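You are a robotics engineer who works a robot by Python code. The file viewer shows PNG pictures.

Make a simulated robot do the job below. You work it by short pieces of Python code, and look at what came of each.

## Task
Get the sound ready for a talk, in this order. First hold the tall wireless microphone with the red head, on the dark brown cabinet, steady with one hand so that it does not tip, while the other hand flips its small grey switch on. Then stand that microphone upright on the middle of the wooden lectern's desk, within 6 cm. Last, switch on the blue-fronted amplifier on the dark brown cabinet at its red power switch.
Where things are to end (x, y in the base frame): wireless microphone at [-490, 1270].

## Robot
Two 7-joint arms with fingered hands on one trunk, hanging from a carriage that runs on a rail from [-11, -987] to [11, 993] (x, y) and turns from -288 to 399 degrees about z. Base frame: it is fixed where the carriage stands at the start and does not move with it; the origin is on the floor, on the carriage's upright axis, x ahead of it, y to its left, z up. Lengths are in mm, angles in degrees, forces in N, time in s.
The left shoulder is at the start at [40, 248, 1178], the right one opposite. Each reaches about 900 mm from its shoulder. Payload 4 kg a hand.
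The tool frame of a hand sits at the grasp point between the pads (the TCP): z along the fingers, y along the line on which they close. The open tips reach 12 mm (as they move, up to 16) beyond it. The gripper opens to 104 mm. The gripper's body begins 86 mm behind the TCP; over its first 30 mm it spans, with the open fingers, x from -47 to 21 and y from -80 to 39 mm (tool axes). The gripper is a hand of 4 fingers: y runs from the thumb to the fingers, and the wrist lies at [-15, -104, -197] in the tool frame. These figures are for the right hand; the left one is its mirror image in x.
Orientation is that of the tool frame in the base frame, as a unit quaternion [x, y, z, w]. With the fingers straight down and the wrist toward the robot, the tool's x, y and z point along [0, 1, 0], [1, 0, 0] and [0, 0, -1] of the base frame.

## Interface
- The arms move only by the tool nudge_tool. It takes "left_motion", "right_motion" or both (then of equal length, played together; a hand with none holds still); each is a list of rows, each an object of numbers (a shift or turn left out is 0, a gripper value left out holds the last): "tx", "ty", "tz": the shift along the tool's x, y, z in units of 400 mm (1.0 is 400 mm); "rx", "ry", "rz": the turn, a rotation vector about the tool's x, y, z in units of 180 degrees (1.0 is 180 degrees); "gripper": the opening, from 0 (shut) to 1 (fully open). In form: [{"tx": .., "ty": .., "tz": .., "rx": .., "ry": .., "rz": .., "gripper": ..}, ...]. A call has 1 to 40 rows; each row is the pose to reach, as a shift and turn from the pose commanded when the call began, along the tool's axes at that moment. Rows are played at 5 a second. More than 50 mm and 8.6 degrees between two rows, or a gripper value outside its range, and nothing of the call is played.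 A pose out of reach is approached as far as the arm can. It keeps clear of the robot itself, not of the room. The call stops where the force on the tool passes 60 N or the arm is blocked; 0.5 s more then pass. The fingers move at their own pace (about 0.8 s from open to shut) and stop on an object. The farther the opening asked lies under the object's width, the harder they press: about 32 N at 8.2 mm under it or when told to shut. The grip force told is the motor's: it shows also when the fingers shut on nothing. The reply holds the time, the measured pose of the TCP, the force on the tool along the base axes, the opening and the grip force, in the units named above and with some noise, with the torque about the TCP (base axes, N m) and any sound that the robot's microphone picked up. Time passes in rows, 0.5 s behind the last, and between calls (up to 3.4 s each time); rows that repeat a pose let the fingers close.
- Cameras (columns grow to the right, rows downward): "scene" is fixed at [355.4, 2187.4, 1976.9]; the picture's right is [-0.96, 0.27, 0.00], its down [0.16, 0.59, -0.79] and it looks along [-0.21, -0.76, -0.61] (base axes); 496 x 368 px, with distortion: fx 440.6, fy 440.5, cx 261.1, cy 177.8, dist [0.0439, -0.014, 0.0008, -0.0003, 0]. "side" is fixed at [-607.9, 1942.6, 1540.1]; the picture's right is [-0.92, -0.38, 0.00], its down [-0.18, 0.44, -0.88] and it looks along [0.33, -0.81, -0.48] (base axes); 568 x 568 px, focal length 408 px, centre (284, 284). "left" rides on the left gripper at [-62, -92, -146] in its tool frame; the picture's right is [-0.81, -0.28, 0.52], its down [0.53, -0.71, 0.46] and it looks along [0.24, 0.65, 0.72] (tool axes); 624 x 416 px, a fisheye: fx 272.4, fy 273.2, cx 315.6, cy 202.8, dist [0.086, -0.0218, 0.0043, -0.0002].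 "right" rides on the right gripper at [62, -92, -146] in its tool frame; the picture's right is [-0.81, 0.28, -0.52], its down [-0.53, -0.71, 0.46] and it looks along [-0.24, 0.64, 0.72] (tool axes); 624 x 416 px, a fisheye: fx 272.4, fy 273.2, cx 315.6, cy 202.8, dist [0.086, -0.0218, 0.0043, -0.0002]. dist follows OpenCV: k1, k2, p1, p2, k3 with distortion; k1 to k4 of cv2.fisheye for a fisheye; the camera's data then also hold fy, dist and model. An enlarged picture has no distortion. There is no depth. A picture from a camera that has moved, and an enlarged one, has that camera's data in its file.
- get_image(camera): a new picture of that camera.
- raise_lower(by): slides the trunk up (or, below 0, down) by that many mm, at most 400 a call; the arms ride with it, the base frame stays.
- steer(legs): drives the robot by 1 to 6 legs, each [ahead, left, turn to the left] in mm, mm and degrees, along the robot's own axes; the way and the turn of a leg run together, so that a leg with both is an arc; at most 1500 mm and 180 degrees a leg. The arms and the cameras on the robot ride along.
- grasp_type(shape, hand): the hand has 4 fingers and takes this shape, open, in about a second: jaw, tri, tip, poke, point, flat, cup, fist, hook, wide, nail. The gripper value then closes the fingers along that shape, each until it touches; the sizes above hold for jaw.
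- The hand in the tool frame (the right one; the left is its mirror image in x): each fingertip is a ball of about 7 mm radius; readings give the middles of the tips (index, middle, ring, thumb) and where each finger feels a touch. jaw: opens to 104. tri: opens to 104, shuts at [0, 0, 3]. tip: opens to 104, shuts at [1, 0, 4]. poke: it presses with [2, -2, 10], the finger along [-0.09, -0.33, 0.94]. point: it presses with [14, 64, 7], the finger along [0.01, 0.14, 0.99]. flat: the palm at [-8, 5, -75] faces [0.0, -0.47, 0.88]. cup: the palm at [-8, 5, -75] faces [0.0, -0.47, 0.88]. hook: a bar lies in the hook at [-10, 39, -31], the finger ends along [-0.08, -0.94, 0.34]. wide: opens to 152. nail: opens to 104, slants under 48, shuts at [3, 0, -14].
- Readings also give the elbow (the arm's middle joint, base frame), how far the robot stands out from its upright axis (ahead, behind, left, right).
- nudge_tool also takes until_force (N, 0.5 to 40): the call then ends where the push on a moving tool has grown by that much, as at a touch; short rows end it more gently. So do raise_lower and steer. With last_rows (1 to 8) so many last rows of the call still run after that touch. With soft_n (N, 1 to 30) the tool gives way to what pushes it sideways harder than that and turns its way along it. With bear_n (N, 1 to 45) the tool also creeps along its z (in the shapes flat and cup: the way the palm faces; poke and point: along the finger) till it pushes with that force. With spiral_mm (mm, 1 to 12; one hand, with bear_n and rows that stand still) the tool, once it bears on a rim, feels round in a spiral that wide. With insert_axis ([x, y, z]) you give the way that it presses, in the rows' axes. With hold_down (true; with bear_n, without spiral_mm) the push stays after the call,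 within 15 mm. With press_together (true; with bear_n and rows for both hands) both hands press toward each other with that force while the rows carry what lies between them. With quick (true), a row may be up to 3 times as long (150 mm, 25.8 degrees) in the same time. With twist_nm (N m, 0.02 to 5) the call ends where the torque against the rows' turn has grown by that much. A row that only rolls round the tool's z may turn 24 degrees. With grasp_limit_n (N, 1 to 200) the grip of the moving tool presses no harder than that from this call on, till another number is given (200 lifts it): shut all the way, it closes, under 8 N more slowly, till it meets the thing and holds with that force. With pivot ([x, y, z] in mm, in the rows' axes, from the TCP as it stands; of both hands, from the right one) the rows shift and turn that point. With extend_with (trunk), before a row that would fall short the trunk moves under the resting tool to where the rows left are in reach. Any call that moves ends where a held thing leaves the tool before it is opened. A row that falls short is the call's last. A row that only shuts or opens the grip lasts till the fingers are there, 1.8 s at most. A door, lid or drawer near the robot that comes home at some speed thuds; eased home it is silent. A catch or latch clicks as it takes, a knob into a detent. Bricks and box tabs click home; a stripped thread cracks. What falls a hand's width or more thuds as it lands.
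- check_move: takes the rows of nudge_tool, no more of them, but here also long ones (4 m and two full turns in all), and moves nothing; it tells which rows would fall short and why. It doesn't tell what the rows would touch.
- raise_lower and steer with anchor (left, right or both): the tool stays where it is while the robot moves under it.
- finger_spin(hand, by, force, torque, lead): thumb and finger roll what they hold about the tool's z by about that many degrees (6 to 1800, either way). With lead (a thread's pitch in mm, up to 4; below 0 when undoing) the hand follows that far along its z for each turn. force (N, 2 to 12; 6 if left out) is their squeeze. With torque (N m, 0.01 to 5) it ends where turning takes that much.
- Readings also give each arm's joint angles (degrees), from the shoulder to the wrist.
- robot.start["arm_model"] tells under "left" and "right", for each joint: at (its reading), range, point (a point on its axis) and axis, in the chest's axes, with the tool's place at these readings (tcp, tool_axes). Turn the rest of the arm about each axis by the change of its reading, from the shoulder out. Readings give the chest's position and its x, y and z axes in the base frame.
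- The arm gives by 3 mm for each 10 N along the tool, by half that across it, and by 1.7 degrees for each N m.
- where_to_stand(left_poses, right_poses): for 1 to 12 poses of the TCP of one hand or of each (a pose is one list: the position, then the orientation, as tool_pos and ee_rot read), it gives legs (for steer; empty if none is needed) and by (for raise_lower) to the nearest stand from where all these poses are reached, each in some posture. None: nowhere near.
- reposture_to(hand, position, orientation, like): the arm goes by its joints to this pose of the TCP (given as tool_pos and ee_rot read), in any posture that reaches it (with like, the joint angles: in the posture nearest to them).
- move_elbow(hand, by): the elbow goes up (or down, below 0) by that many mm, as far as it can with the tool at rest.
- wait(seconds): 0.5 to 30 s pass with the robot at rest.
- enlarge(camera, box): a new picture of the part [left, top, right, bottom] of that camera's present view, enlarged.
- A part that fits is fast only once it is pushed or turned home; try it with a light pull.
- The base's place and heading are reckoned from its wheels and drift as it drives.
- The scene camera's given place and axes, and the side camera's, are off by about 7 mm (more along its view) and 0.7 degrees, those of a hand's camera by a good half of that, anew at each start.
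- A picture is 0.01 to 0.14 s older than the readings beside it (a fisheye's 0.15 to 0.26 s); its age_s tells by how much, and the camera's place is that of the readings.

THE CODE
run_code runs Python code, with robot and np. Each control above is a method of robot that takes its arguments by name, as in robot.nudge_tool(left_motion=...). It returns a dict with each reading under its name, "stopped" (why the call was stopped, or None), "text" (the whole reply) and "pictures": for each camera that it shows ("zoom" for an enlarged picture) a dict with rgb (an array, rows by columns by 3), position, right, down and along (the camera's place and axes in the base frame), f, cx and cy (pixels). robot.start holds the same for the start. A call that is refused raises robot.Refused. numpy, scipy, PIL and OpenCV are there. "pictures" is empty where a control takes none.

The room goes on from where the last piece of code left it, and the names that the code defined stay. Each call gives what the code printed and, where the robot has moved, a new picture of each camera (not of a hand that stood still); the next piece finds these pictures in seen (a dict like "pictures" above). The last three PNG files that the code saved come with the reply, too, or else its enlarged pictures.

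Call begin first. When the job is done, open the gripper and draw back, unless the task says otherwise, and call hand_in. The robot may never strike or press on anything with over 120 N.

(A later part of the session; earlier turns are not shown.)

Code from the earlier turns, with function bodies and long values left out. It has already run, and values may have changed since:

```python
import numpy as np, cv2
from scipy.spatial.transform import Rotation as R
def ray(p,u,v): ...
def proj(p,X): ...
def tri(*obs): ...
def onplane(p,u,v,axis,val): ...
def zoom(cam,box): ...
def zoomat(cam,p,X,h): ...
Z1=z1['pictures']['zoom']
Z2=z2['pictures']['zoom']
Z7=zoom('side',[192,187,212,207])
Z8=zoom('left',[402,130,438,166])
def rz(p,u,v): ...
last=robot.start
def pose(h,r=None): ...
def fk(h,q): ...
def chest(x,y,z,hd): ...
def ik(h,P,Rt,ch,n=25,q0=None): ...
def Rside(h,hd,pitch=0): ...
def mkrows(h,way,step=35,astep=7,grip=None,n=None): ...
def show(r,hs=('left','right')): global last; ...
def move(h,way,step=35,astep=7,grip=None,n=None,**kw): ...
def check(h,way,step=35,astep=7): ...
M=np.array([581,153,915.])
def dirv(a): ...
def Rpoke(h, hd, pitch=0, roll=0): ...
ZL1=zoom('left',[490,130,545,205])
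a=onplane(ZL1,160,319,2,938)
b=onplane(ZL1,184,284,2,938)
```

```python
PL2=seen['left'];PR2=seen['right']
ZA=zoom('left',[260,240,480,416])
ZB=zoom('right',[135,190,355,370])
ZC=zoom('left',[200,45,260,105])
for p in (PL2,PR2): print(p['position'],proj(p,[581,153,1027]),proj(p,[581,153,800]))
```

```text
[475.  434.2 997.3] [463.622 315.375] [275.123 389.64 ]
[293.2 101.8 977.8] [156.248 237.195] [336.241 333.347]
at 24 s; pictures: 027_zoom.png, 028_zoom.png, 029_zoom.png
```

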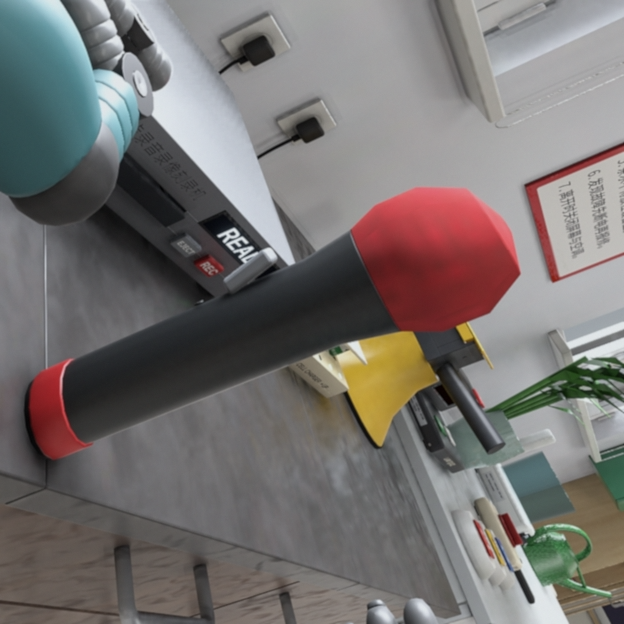

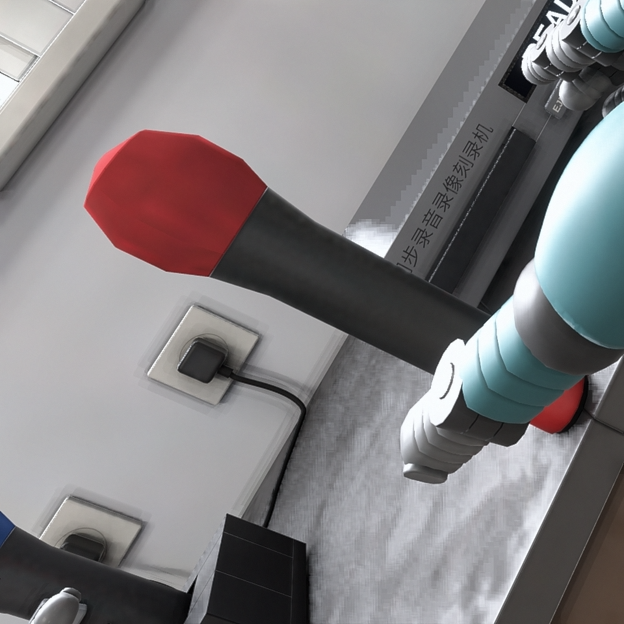

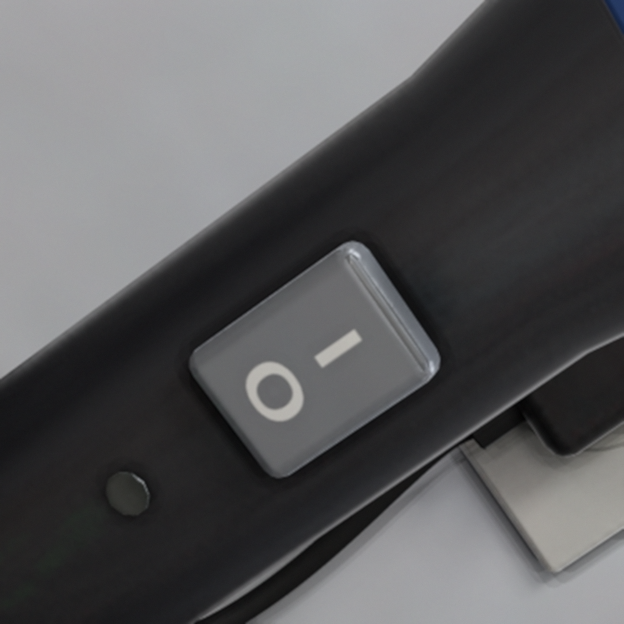

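```python
print('neck',tri((ZA,375.5,281),(ZB,239.5,232)))
print('neck all',tri((ZA,375.5,281),(ZB,239.5,232),(Z1,366,335),(ZL1,281,278)))
print('ring',tri((ZA,82,401),(Z1,365,511),(ZL1,238,508),(Z2,305,490)))
X,_=tri((ZA,375.5,281),(ZB,239.5,232));ax=X[:2]
for q in [(350,231),(401,331),(270,248),(277,262),(224,280),(232,293),(200,301),(74,359),(91,443),(290,265),(325,348),(150,327),(178,407),(30,420)]: print(q,rz(ZA,*q))
print(last['right_fingertips'])
```

```text
neck (array([582.752, 154.322, 974.355]), [3.0, 3.0])
neck all (array([580.891, 154.488, 971.341]), [1.7, 6.0, 8.0, 5.5])
ring (array([582.705, 153.584, 820.742]), [1.0, 5.2, 4.1, 1.7])
(350, 231) (20.9, np.float64(971.1))
(401, 331) (-19.0, np.float64(971.8))
(270, 248) (27.1, np.float64(934.8))
(277, 262) (20.8, np.float64(935.1))
(224, 280) (22.4, np.float64(908.7))
(232, 293) (16.4, np.float64(909.9))
(200, 301) (18.4, np.float64(894.1))
(74, 359) (16.4, np.float64(823.2))
(91, 443) (-16.9, np.float64(822.7))
(290, 265) (17.7, np.float64(940.1))
(325, 348) (-15.2, np.float64(940.0))
(150, 327) (16.5, np.float64(866.2))
(178, 407) (-16.0, np.float64(868.6))
(30, 420) (-0.0, np.float64(792.5))
[[5.7, 57.7, 3.0], [-11.2, 58.7, 3.4], [-27.7, 59.2, -0.3], [0.2, -59.0, 1.4]]
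at 24 s; pictures: none, as the robot has not moved
```

```python
M=np.array([582.5,154.3,912.])
HD=27
move('right',[(M-60*dirv(HD),Rside('right',HD))],step=25)
move('right',[(M+5*dirv(HD),Rside('right',HD))],step=12,until_force=3)
ZA2=zoom('left',[260,260,480,416])
ZB2=zoom('right',[180,130,420,370])
```

```text
t 25.1 stopped None base [1.0, 202.6, -0.1] chest [2.4, 205.7, 1186.3]
  right [528.7, 125.7, 909.4] [0.688, 0.165, 0.688, -0.165] F [-0.6, -0.1, -0.2] T [0.02, 0.01, 0.0] w 103.9 g 0.1 q [45.6, 35.1, -93.7, 112.3, 135.1, 93.3, 11.4] elb [241.8, -203.8, 986.6]
   > right joints allow a turn about the tool's z of: [50.0, -210.0]
t 28.2 stopped None base [1.0, 202.6, -0.1] chest [2.6, 205.8, 1186.9]
  right [588.9, 157.5, 913.6] [0.688, 0.165, 0.688, -0.165] F [0.0, -0.2, 0.6] T [0.02, 0.01, 0.03] w 103.9 g 0.1 q [48.6, 27.7, -90.2, 100.9, 139.3, 87.5, 11.2] elb [272.5, -167.1, 986.8]
   > right joints allow a turn about the tool's z of: [60.0, -230.0]
at 28 s; pictures: scene, right, side, 032_zoom.png, 033_zoom.png
```

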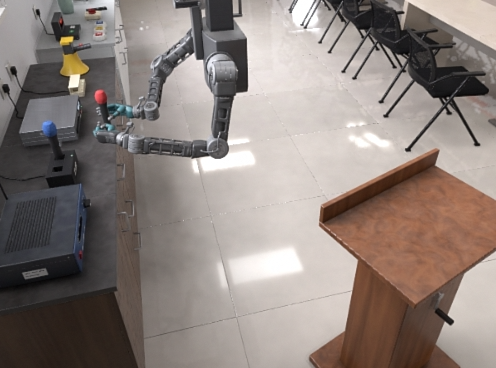

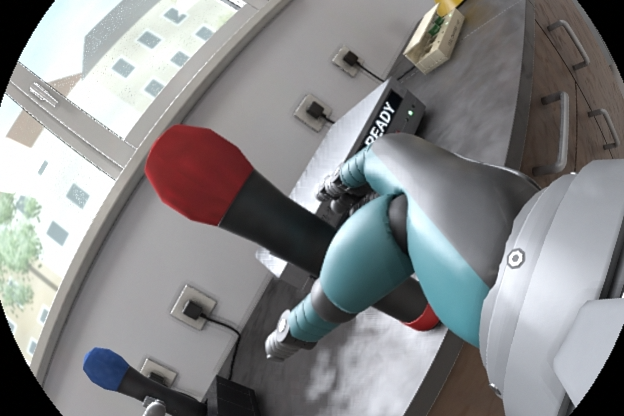

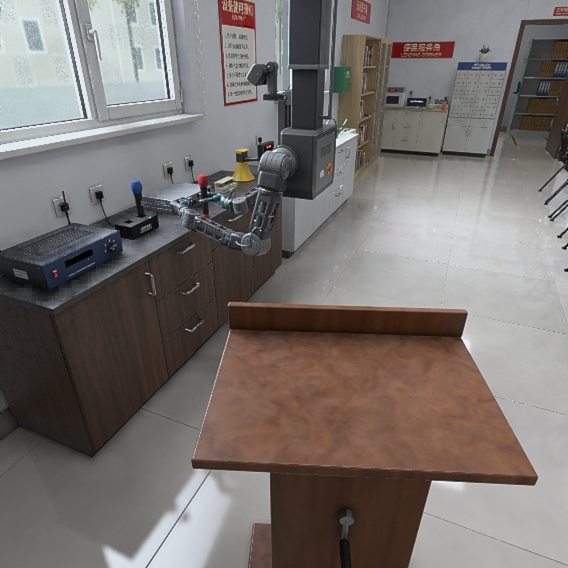

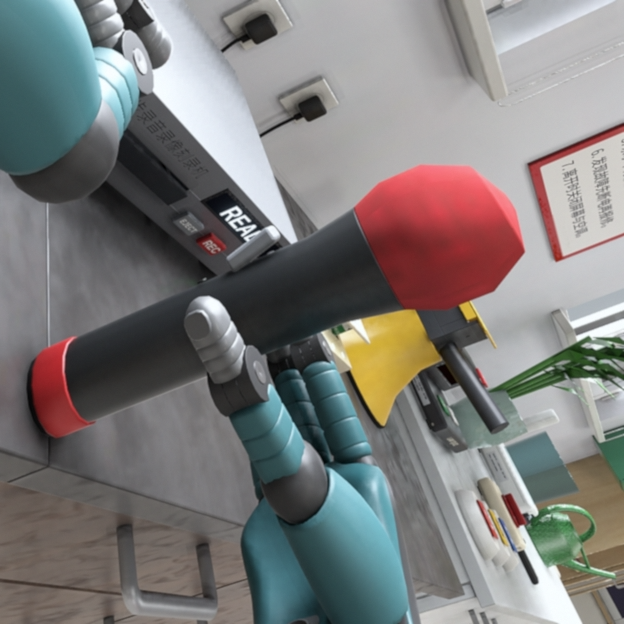

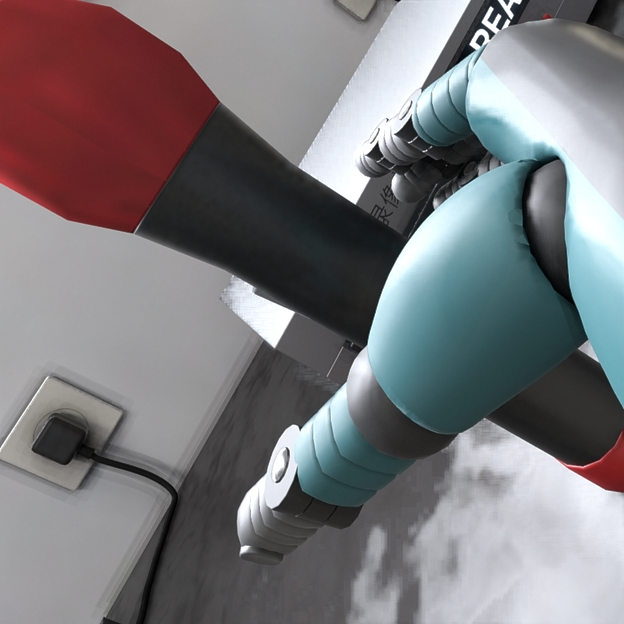

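```python
def tips(h,r=None):
    p,Rr=pose(h,r);return p+Rr.apply(np.array((r or last)[h+'_fingertips']))
T=tips('right');print(T)
print('left cam',[proj(ZA2,t) for t in T]);print('right cam',[proj(ZB2,t) for t in T])
X,e=tri((ZA2,379.5,258),(ZB2,177,167.5));print(X,e)
p,Rr=pose('right');print('in tool',Rr.inv().apply(X-p))
X2,e=tri((ZB,239.5,232),(ZB2,177,167.5),(Z1,366,335));print(X2,e,Rr.inv().apply(X2-p))
```

```text
[[617.744 107.437 919.3  ]
 [618.554 106.727 902.4  ]
 [615.484 104.603 885.9  ]
 [563.387 210.717 913.8  ]]
left cam [array([277.752, 259.295]), array([249.693, 269.856]), array([225.871, 288.159]), array([210.942, 315.723])]
right cam [array([380.377, 157.56 ]), array([416.711, 180.71 ]), array([457.261, 198.613]), array([280.694, 501.865])]
[582.425 153.238 974.962] [2.0, 2.0]
in tool [61.362  0.862 -7.704]
[572.107 150.891 975.975] [1.8, 3.4, 5.0] [ 62.375  -1.727 -17.963]
at 28 s; pictures: none, as the robot has not moved
```

```python
rows=[{'gripper':g} for g in (0.85,0.7,0.58,0.5,0.45,0.45)]
show(robot.nudge_tool(right_motion=rows),('right',));print(last['right_fingertips'])
ZA3=zoom('left',[260,260,480,416])
show(robot.nudge_tool(right_motion=[{'gripper':g} for g in (0.4,0.36,0.32,0.28,0.2,0.1,0.1,0.1)],grasp_limit_n=7),('right',));print(last['right_fingertips'])
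ZA4=zoom('left',[260,260,480,416])
```

```text
t 31.4 stopped None base [1.0, 202.6, -0.1] chest [2.6, 205.7, 1186.9]
  right [588.6, 157.4, 913.5] [0.688, 0.165, 0.687, -0.165] F [-0.9, -1.0, -0.1] T [0.02, -0.03, -0.02] w 47.1 g 0.2 q [48.6, 27.7, -90.3, 100.9, 139.3, 87.6, 11.2] elb [266.8, -168.4, 987.4]
   > left_mean force: [0.14, -0.06, -0.04]
   > right_mean force: [-0.14, 0.06, -0.01]
   > right joints allow a turn about the tool's z of: [60.0, -230.0]
[[6.2, 31.2, 3.2], [-11.1, 30.2, 3.7], [-26.3, 30.5, -0.4], [-0.1, -31.2, 3.3]]
t 34.5 stopped None base [1.0, 202.6, -0.1] chest [2.7, 205.8, 1186.9]
  right [588.7, 157.5, 913.7] [0.688, 0.165, 0.688, -0.165] F [0.0, 0.6, 0.1] T [0.04, 0.01, -0.01] w 22.1 g 7.1 q [48.6, 27.7, -90.2, 100.9, 139.3, 87.6, 11.2] elb [266.8, -168.4, 987.4]
   > left_mean force: [-0.11, 0.11, 0.14]
   > right_mean force: [0.3, -0.1, 0.33]
   > right_touch: [[6.8, 10.7, 2.2], -, -, [-0.1, -11.5, -8.1]]
   > right joints allow a turn about the tool's z of: [60.0, -230.0]
[[5.8, 14.4, 2.8], [-11.0, 16.8, 2.8], [-27.3, 20.5, 0.6], [0.2, -13.6, 1.6]]
at 34 s; pictures: scene, right, side, 036_zoom.png, 038_zoom.png
```

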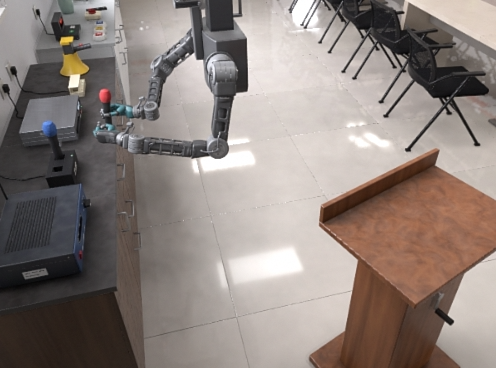

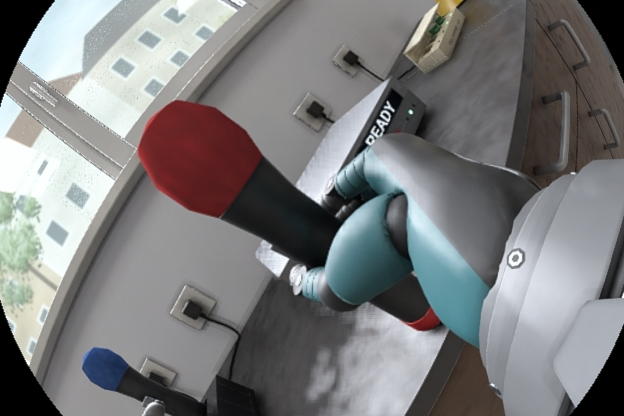

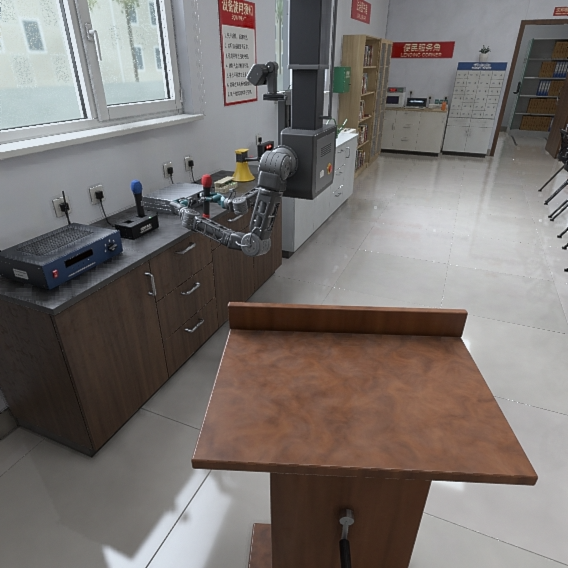

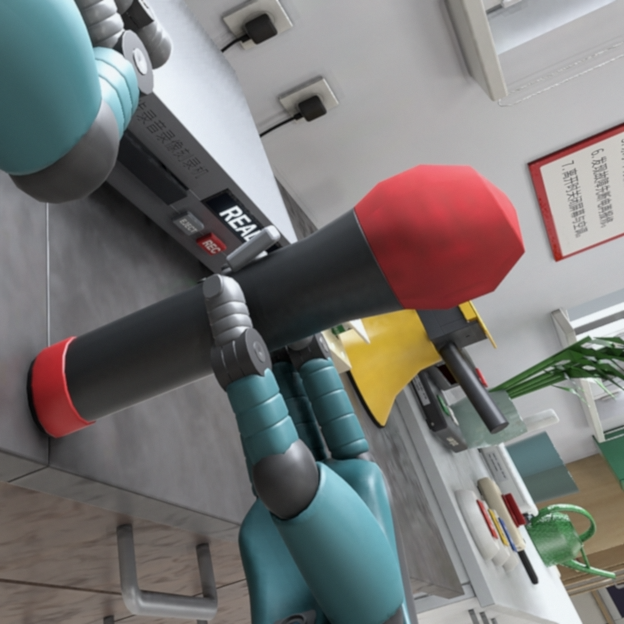

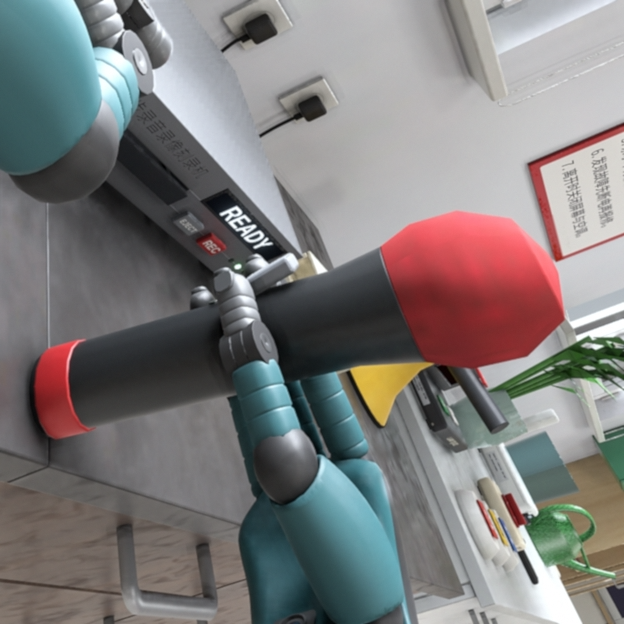

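```python
ZB4=zoom('right',[180,130,420,370])
ZB5=zoom('right',[380,270,470,360])
print(proj(ZA4,[582.5,154.3,822]))
```

```text
[ 81.258 376.407]
at 34 s; pictures: 040_zoom.png, 041_zoom.png
```

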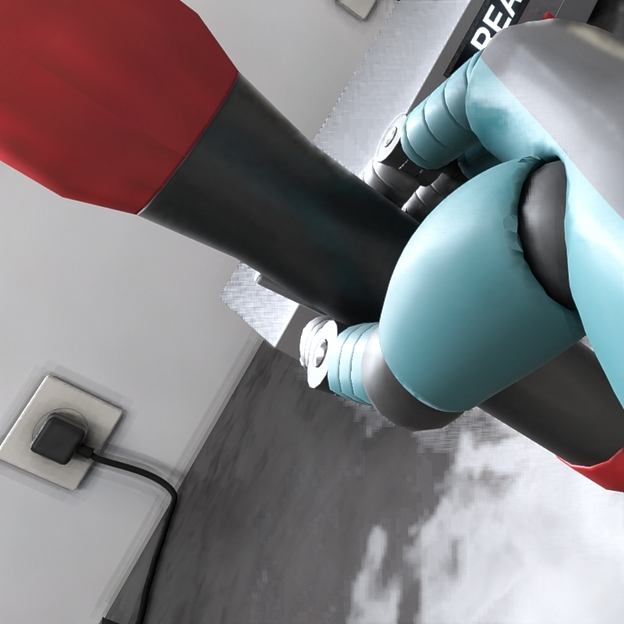

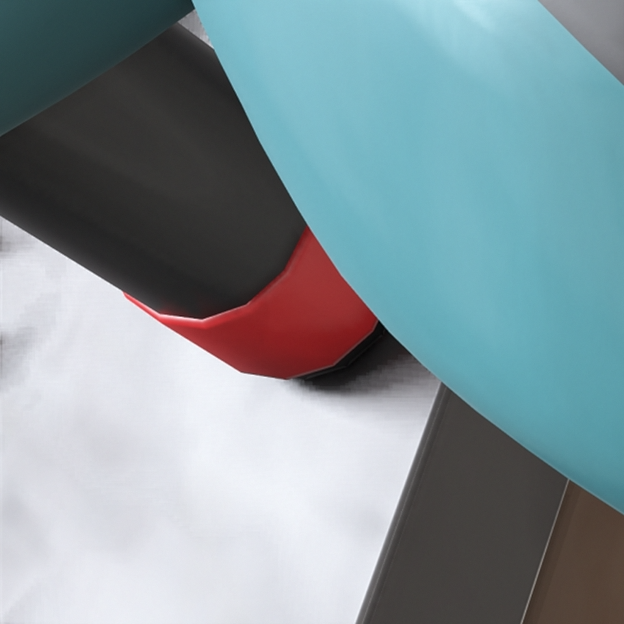

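```python
X,e=tri((ZA4,(380+425)/2,(247+361)/2),(ZB4,(238+138)/2,(70+213)/2));print(X,e)
p,Rr=pose('right');print('in tool',Rr.inv().apply(X-p))
d=X-np.array([582.4,153.2,800]);print('lean',np.degrees(np.arctan2(np.hypot(*d[:2]),d[2])),'toward',np.degrees(np.arctan2(d[1],d[0])))
```

```text
[565.47  148.424 975.631] [2.5, 2.5]
in tool [ 61.931  -2.447 -24.819]
lean 5.719407869783004 toward -164.24592740091452
at 34 s; pictures: none, as the robot has not moved
```

```python
p,Rr=pose('right')
move('right',[(p+11*dirv(18)+[0,0,-0.5],Rr)],n=8)
print(last['right_fingertips'])
ZA5=zoom('left',[260,260,480,416])
ZB5=zoom('right',[180,130,420,370])
```

```text
t 36.3 stopped None base [1.0, 202.6, -0.1] chest [2.6, 205.8, 1186.9]
  right [598.2, 159.0, 910.9] [0.689, 0.164, 0.687, -0.165] F [0.3, 1.4, -0.8] T [0.01, 0.0, 0.0] w 17.6 g 6.7 q [48.7, 26.8, -89.7, 99.1, 139.6, 86.4, 11.3] elb [268.9, -166.1, 984.2]
   > right_touch: [[5.9, 10.3, 3.2], -, -, [-0.7, -10.3, -6.8]]
   > right joints allow a turn about the tool's z of: [60.0, -230.0]
[[5.6, 14.9, 4.3], [-10.8, 14.2, 2.5], [-27.3, 20.5, 0.6], [0.1, -12.8, 2.0]]
at 36 s; pictures: scene, right, side, 043_zoom.png, 044_zoom.png
```

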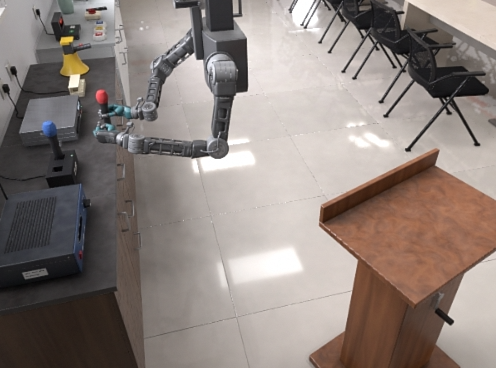

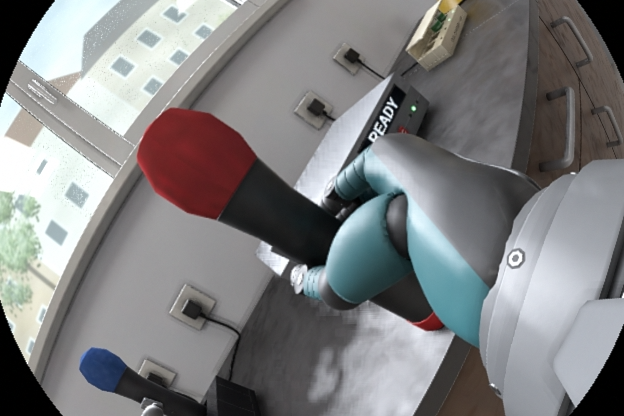

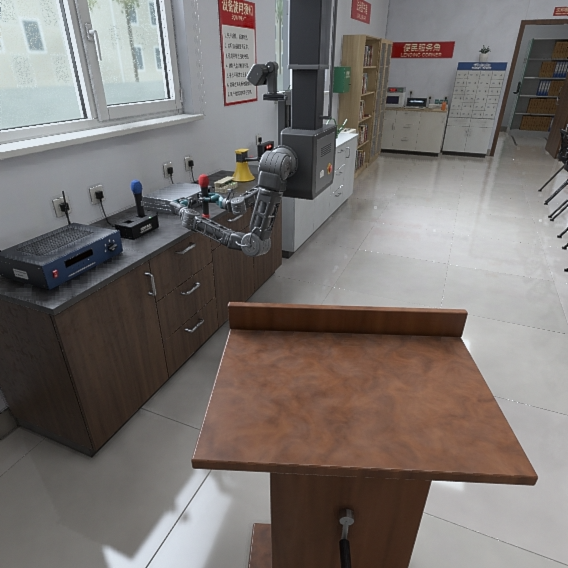

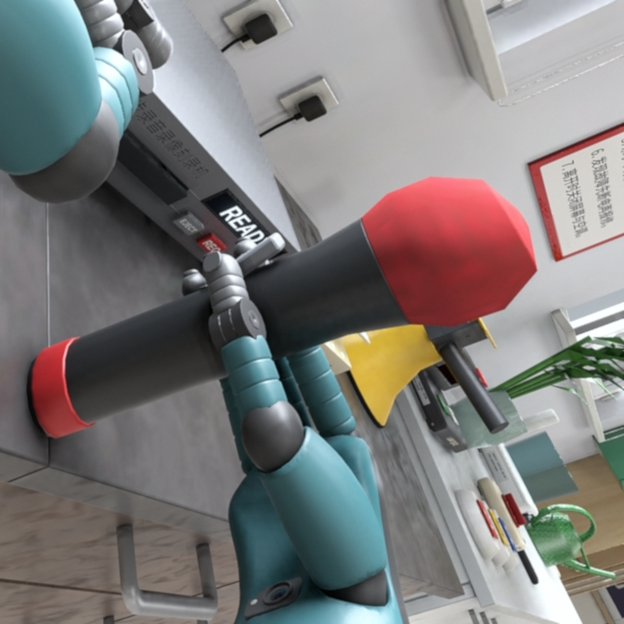

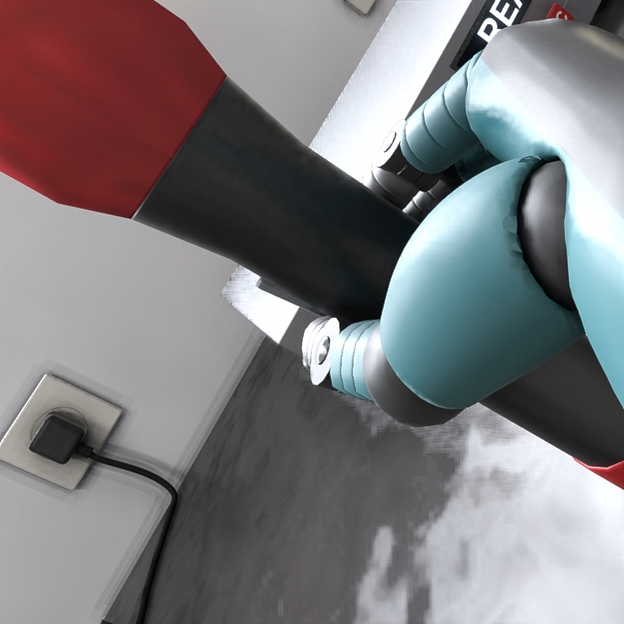

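```python
w0=last['right_width']/104
show(robot.nudge_tool(right_motion=[{'gripper':g} for g in (0.2,0.23,0.26,0.29,0.32,0.35,0.38,0.42,0.46,0.5,0.5,0.5)]),('right',));print(last['right_fingertips'])
show(robot.wait(seconds=1),())
ZA6=zoom('left',[260,260,480,416])
ZB6=zoom('right',[180,130,420,370])
```

```text
t 40.3 stopped None base [1.0, 202.6, -0.1] chest [2.6, 205.7, 1186.9]
  right [598.2, 158.9, 911.1] [0.688, 0.165, 0.687, -0.165] F [-0.4, 0.1, 0.0] T [0.02, 0.01, 0.03] w 51.0 g 0.0 q [48.8, 26.8, -89.7, 99.1, 139.5, 86.4, 11.3] elb [268.9, -166.1, 984.2]
   > left_mean force: [0.14, 0.11, 0.02]
   > right_mean force: [0.01, 0.04, -0.07]
   > right joints allow a turn about the tool's z of: [60.0, -230.0]
[[6.4, 32.6, 3.9], [-11.2, 32.8, 4.7], [-27.8, 33.7, 0.0], [-0.4, -33.8, 3.5]]
t 41.3 stopped None base [1.0, 202.6, -0.1] chest [2.6, 205.7, 1186.9]
   > left_mean force: [0.03, -0.03, 0.14]
   > right_mean force: [0.13, 0.1, 0.03]
at 41 s; pictures: scene, right, side, 048_zoom.png, 049_zoom.png
```

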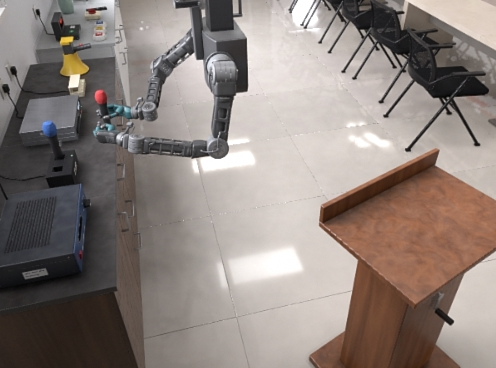

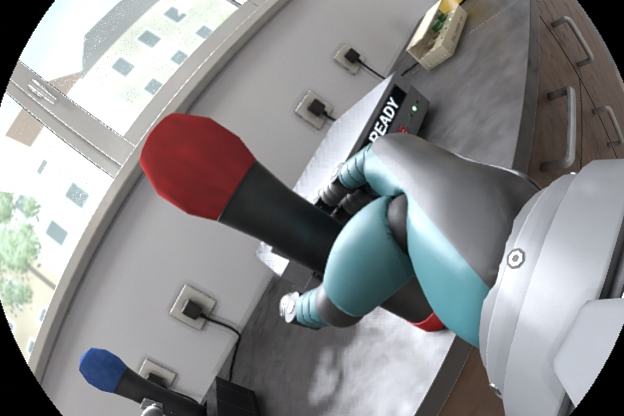

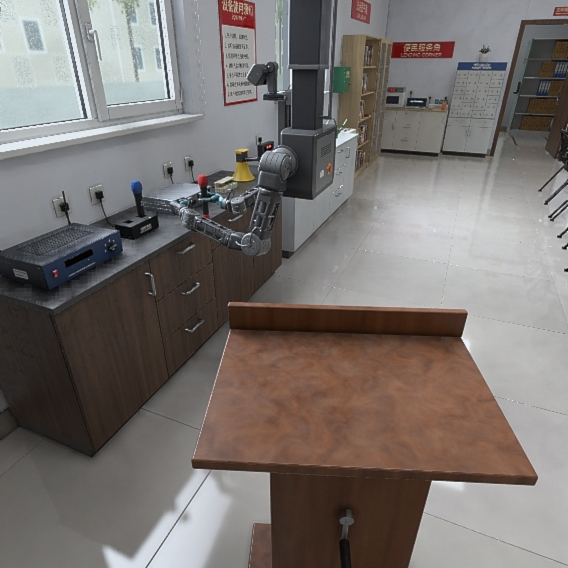

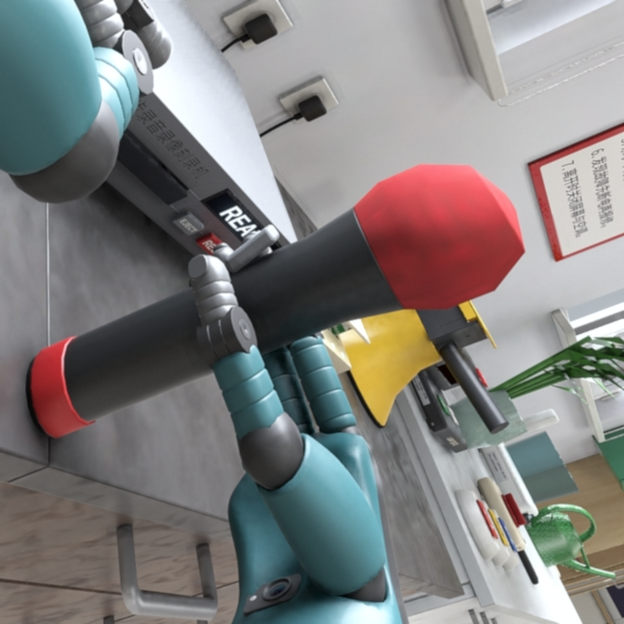

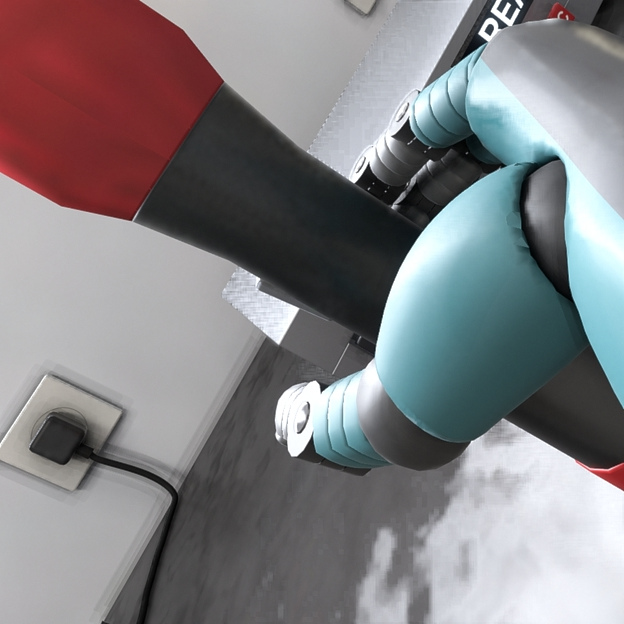

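```python
X,e=tri((ZA6,379.5,258),(ZB6,(224+134)/2,(81+221)/2));print(X,e)
p,Rr=pose('right');print('in tool',Rr.inv().apply(X-p))
print([proj(ZA6,t) for t in tips('right')])
M=np.array([582.4,153.3,914.])
move('right',[(M-2*dirv(HD),Rside('right',HD))],n=5)
p,Rr=pose('right');print('in tool',Rr.inv().apply(M-p))
show(robot.nudge_tool(right_motion=[{'gripper':g} for g in (0.44,0.39,0.39,0.39)]),('right',));print(last['right_fingertips'])
ZA7=zoom('left',[300,310,400,410])
print([proj(ZA7,t) for t in tips('right')],proj(ZA7,M))
```

```text
[582.969 151.58  974.685] [1.9, 1.9]
in tool [ 63.561  -0.411 -16.982]
[array([258.176, 246.188]), array([227.18 , 257.381]), array([203.174, 278.7  ]), array([211.882, 273.338])]
t 42.8 stopped None base [1.0, 202.6, -0.1] chest [2.5, 205.6, 1186.5]
  right [581.9, 153.9, 915.2] [0.688, 0.165, 0.687, -0.165] F [-1.0, 0.2, 0.9] T [-0.02, 0.01, 0.01] w 51.0 g 0.1 q [48.6, 28.8, -90.9, 102.9, 139.2, 88.7, 11.0] elb [266.4, -171.6, 990.3]
   > right joints allow a turn about the tool's z of: [50.0, -230.0]
in tool [-1.2    0.762  0.175]
t 44.2 stopped None base [1.0, 202.6, -0.1] chest [2.6, 205.5, 1186.5]
  right [582.0, 154.0, 915.3] [0.688, 0.165, 0.687, -0.165] F [0.4, 0.4, -0.5] T [0.04, -0.01, 0.03] w 40.9 g 0.0 q [48.6, 28.7, -90.8, 102.9, 139.2, 88.6, 11.0] elb [266.4, -171.6, 990.3]
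   > left_mean force: [-0.04, 0.1, 0.04]
   > right_mean force: [0.34, -0.23, -0.08]
   > right joints allow a turn about the tool's z of: [50.0, -230.0]
[[5.9, 27.5, 3.9], [-11.2, 28.1, 3.7], [-26.8, 27.7, -0.5], [-0.1, -27.9, 2.8]]
[array([399.569, 215.429]), array([335.328, 242.465]), array([284.014, 286.081]), array([325.209, 283.278])] [356.003 269.352]
at 44 s; pictures: scene, right, side, 053_zoom.png
```

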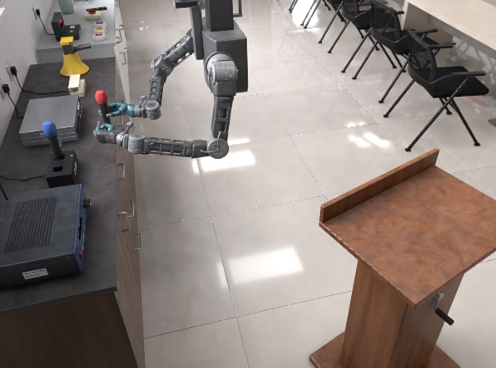

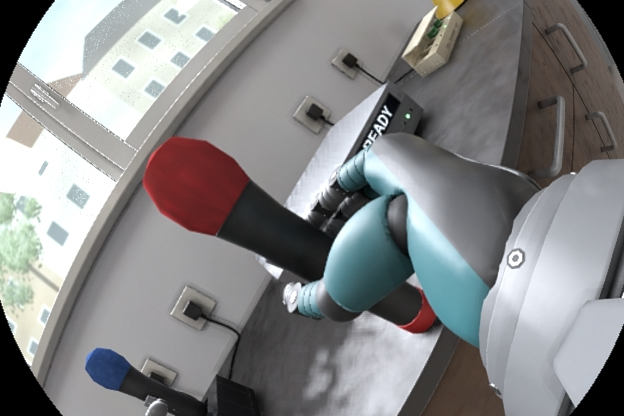

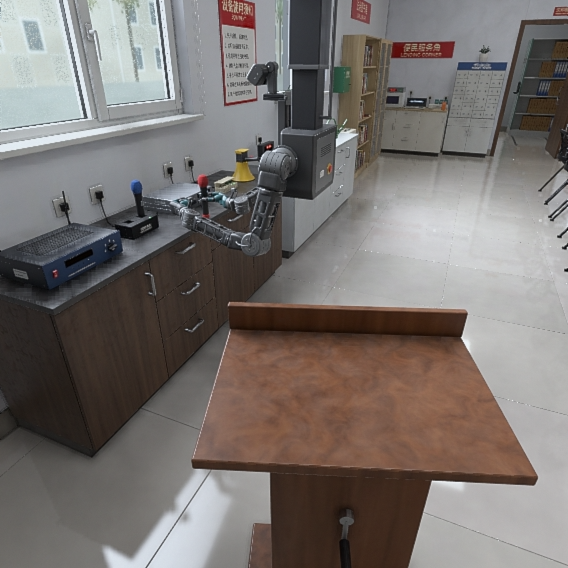

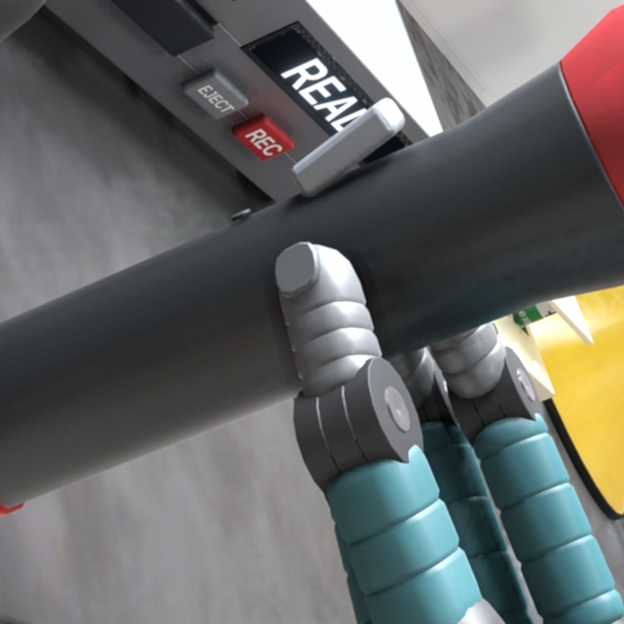

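```python
rows=[{'tz':-1.0/400,'gripper':0.39}]*2+[{'tz':-1.0/400,'gripper':g} for g in (0.35,0.32,0.28,0.2,0.1,0.1,0.1)]
show(robot.nudge_tool(right_motion=rows,grasp_limit_n=7),('right',));print(last['right_fingertips'])
ZA8=zoom('left',[260,260,480,416])
```

```text
t 46.3 stopped None base [1.0, 202.6, -0.1] chest [2.5, 205.5, 1186.5]
  right [579.4, 154.4, 915.6] [0.688, 0.165, 0.688, -0.165] F [-0.1, -1.2, 0.3] T [-0.03, 0.0, 0.01] w 30.4 g 7.1 q [48.6, 28.8, -90.9, 103.0, 139.1, 88.7, 11.0] elb [266.5, -175.5, 988.4]
   > left_mean force: [-0.06, -0.1, -0.07]
   > right_mean force: [0.15, -0.35, 0.23]
   > right_touch: [[6.5, 18.2, 3.9], [-11.5, 18.4, 2.9], [-28.0, 17.7, 1.6], [-0.2, -17.6, 2.0]]
   > right joints allow a turn about the tool's z of: [50.0, -230.0]
[[6.0, 23.0, 3.4], [-11.4, 24.0, 3.9], [-26.8, 23.7, 0.3], [0.2, -22.4, 3.0]]
at 46 s; pictures: scene, right, side, 056_zoom.png
```

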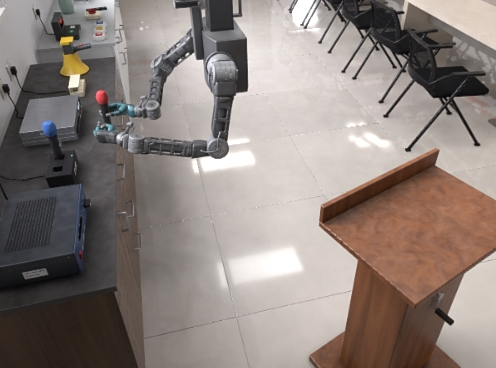

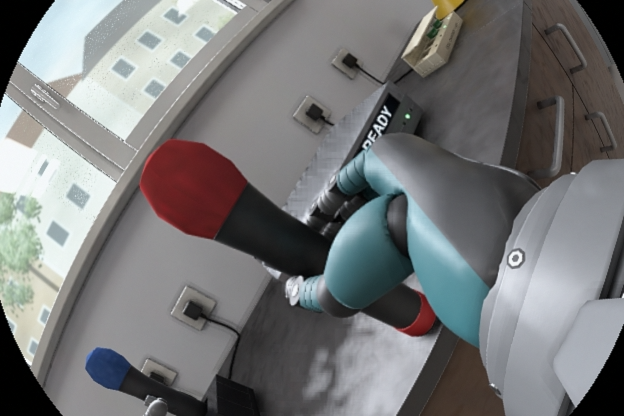

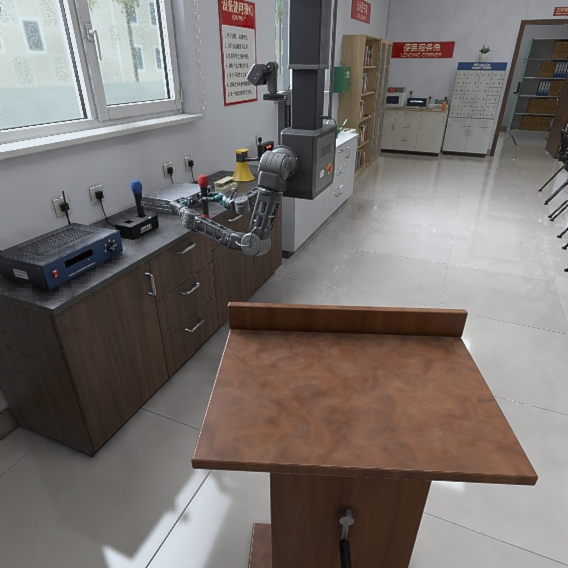

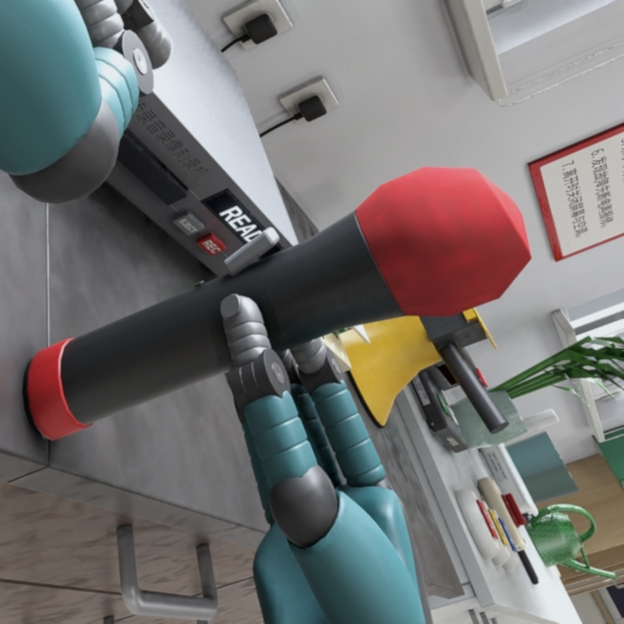

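```python
show(robot.nudge_tool(right_motion=[{'gripper':0.0}]*4,grasp_limit_n=14),('right',));print(last['right_fingertips'])
show(robot.nudge_tool(right_motion=[{'gripper':0.0}]*4,grasp_limit_n=22),('right',));print(last['right_fingertips'])
ZA9=zoom('left',[260,260,480,416])
ZB9=zoom('right',[180,130,420,370])
```

```text
t 47.3 stopped None base [1.0, 202.6, -0.1] chest [2.6, 205.5, 1186.5]
  right [579.3, 154.4, 915.6] [0.688, 0.165, 0.687, -0.164] F [-0.6, -0.7, 0.7] T [-0.01, 0.03, 0.0] w 29.7 g 14.1 q [48.6, 28.8, -90.9, 103.0, 139.1, 88.7, 10.9] elb [266.5, -175.5, 988.4]
   > left_mean force: [-0.13, -0.13, -0.18]
   > right_mean force: [0.14, -0.31, -0.15]
   > right_touch: [[6.1, 18.3, 2.6], [-11.4, 18.6, 2.7], [-27.2, 18.1, 0.6], [-0.7, -15.4, 1.6]]
   > right joints allow a turn about the tool's z of: [50.0, -230.0]
[[6.3, 21.9, 3.3], [-11.1, 23.0, 3.9], [-27.8, 23.5, -0.3], [0.4, -21.4, 2.4]]
t 48.2 stopped None base [1.0, 202.6, -0.1] chest [2.5, 205.5, 1186.4]
  right [579.3, 154.4, 915.4] [0.688, 0.165, 0.687, -0.165] F [0.4, 0.5, 0.2] T [0.0, 0.0, -0.01] w 27.5 g 22.4 q [48.6, 28.8, -90.9, 103.0, 139.1, 88.7, 11.0] elb [266.5, -175.5, 988.4]
   > left_mean force: [0.0, -0.16, 0.05]
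   > right_mean force: [0.22, -0.27, -0.2]
   > right_touch: [[6.3, 18.0, 2.9], [-10.5, 18.2, 2.9], [-27.8, 18.6, 1.0], [0.2, -16.8, 2.6]]
   > right joints allow a turn about the tool's z of: [50.0, -230.0]
[[6.3, 21.9, 3.3], [-11.1, 23.0, 3.9], [-27.2, 24.5, 0.2], [0.4, -21.4, 2.4]]
at 48 s; pictures: scene, side, 060_zoom.png, 061_zoom.png
```

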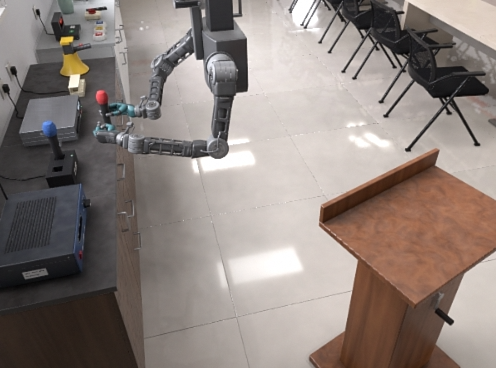

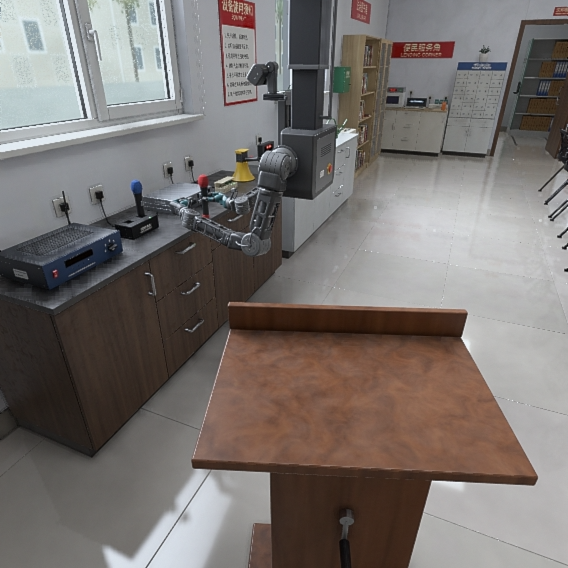

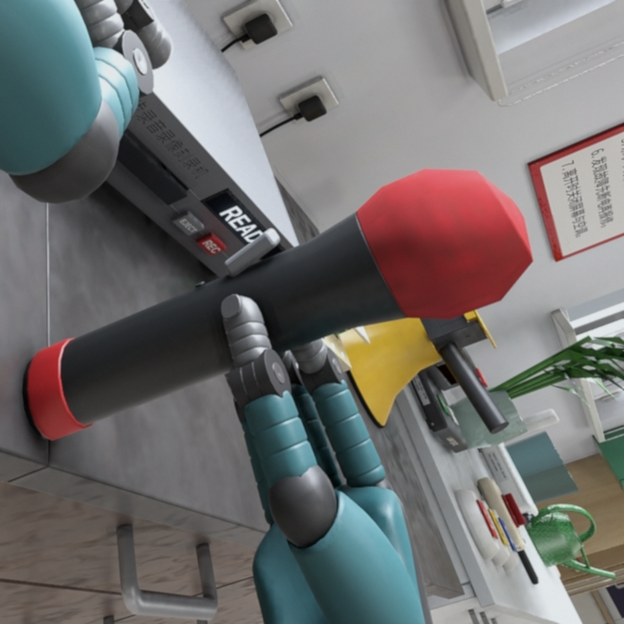

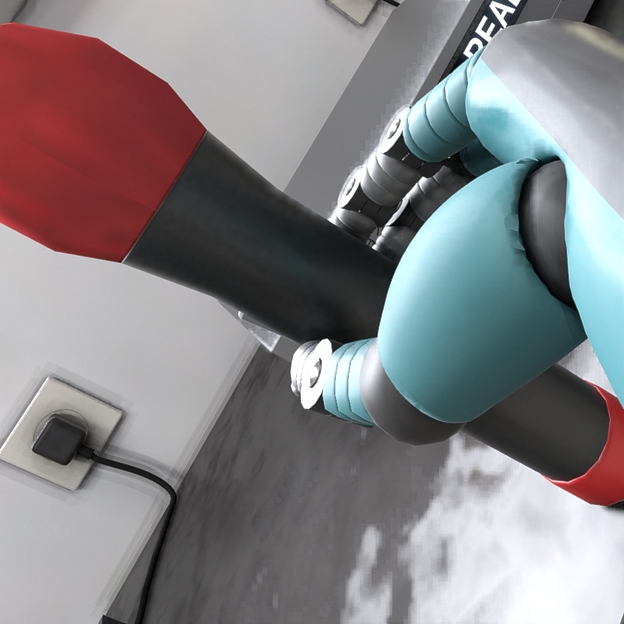

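```python
X,e=tri((ZA9,(358+402)/2,(214+316)/2),(ZB9,(207+122)/2,(130+262)/2));print(X,e)
p,Rr=pose('right');print('neck in tool',Rr.inv().apply(X-p))
p0,R0=pose('right')
way=[(p0+[0,0,5],R0)]
move('right',way,n=3)
print(robot.wait(seconds=1)['text'].split('\n')[-4:])
M=np.array([586,154,920.5])
check('right',[(M-2.5*dirv(85),Rside('right',85))])
```

```text
[578.273 157.171 974.931] [2.7, 2.7]
neck in tool [59.531 -2.955  0.261]
t 49.1 stopped None base [1.0, 202.6, -0.1] chest [2.4, 205.5, 1186.4]
  right [579.9, 153.5, 919.3] [0.688, 0.165, 0.687, -0.165] F [0.5, 0.1, -3.1] T [0.01, 0.02, -0.01] w 27.5 g 22.3 q [48.7, 29.0, -90.5, 103.7, 139.4, 88.8, 10.3] elb [268.6, -173.7, 986.8]
   > right_touch: [[6.1, 18.3, 2.7], [-11.6, 17.6, 3.0], [-26.9, 19.1, 1.3], [-0.4, -15.6, 2.2]]
   > right joints allow a turn about the tool's z of: [60.0, -230.0]
['robot x, y, heading: [1.0, 202.6, -0.1]', 'stands out: [633.0, 94.0, 376.0, 439.0]', 'chest position: [2.3, 205.5, 1186.4]', 'chest axes: [[1.0, 0.0, -0.0002], [0.0, 1.0, 0.0], [0.0002, 0.0, 1.0]]']
every row is in reach
right fingertips at the last pose, as now bent (base frame): [[608.0, 154.0, 927.0], [609.0, 154.0, 910.0], [610.0, 150.0, 894.0], [565.0, 157.0, 921.0]]
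at 50 s; pictures: scene, right, side
```

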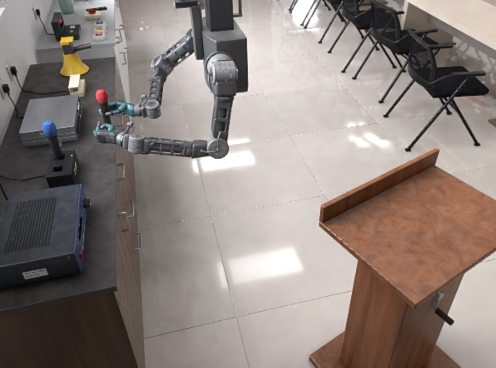

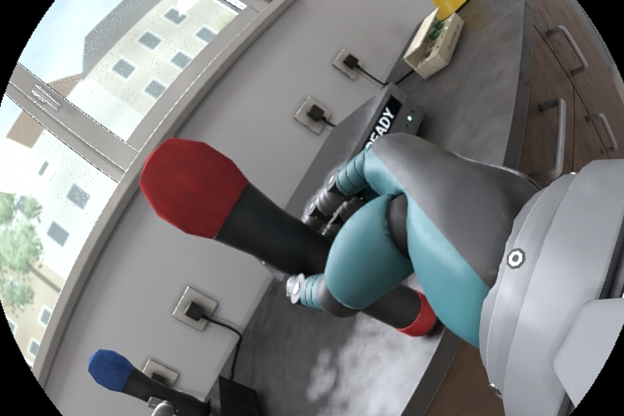

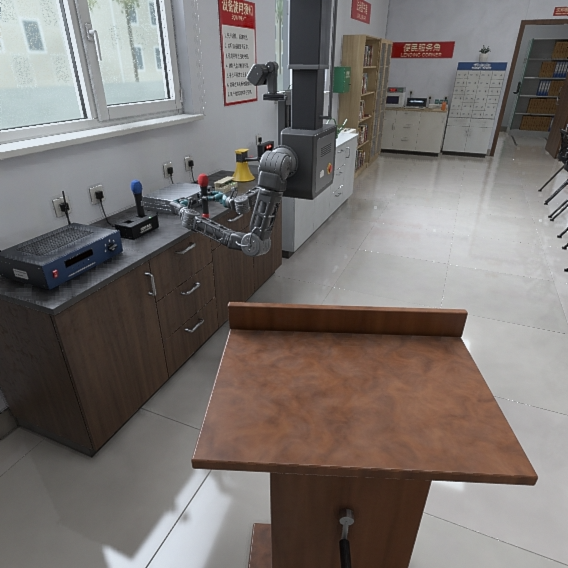

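```python
COR=R.from_euler('z',2.0,degrees=True)
move('right',[(M-2.5*dirv(85)+[0,0,1],Rside('right',85)*COR)],astep=4)
p,Rr=pose('right')
move('right',[(p+[0,0,-14],Rr)],n=14,until_force=4)
show(robot.wait(seconds=1),('right',))
ZA10=zoom('left',[260,260,480,416])
```

```text
t 53.6 stopped None base [1.0, 202.6, -0.1] chest [3.3, 206.2, 1183.9]
  right [586.1, 151.7, 922.3] [0.532, 0.469, 0.513, -0.484] F [-0.9, 0.4, -3.0] T [0.0, 0.0, 0.01] w 27.5 g 21.5 q [63.5, 48.6, -98.5, 95.1, 80.5, 24.8, 80.3] elb [254.1, -267.3, 1075.0]
   > right_touch: [[6.1, 17.2, 3.4], [-10.1, 17.3, 3.2], [-27.0, 18.1, 0.7], [1.4, -16.0, 2.2]]
   > right joints allow a turn about the tool's z of: [180.0, -110.0]
t 56.3 stopped stopped in row 11 (right hand): the force on the tool changed by as much as was asked; the commanded pose now lies on the row's line, as far along as the tool got base [1.0, 202.6, -0.1] chest [3.7, 206.1, 1183.9]
  right [585.8, 152.0, 915.4] [0.532, 0.468, 0.514, -0.484] F [-0.2, -0.1, 1.7] T [0.0, -0.01, 0.04] w 27.5 g 21.9 q [62.9, 48.0, -98.7, 94.0, 79.6, 25.7, 80.8] elb [252.7, -266.0, 1071.1]
   > right_touch: [[7.0, 18.0, 3.9], [-9.7, 17.9, 3.5], [-27.3, 18.2, 1.1], [1.3, -15.2, 2.3]]
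   > right joints allow a turn about the tool's z of: [30.0, -110.0]
   > stopped in row 11 (right hand): the force on the tool changed by as much as was asked; the commanded pose now lies on the row's line, as far along as the tool got
t 57.3 stopped None base [1.0, 202.6, -0.1] chest [3.7, 206.2, 1183.9]
  right [586.4, 152.0, 915.5] [0.532, 0.468, 0.514, -0.484] F [0.4, 0.5, 1.1] T [0.04, 0.0, -0.01] w 27.5 g 21.8 q [62.9, 48.1, -98.8, 94.0, 79.5, 25.7, 81.0] elb [252.8, -263.0, 1072.3]
   > left_mean force: [0.12, 0.05, 0.0]
   > right_mean force: [0.02, 0.46, 1.02]
   > right_touch: [[6.8, 17.7, 3.2], [-10.6, 17.6, 2.4], [-27.1, 18.7, 1.1], [0.2, -16.9, 2.0]]
at 57 s; pictures: scene, right, side, 070_zoom.png
```

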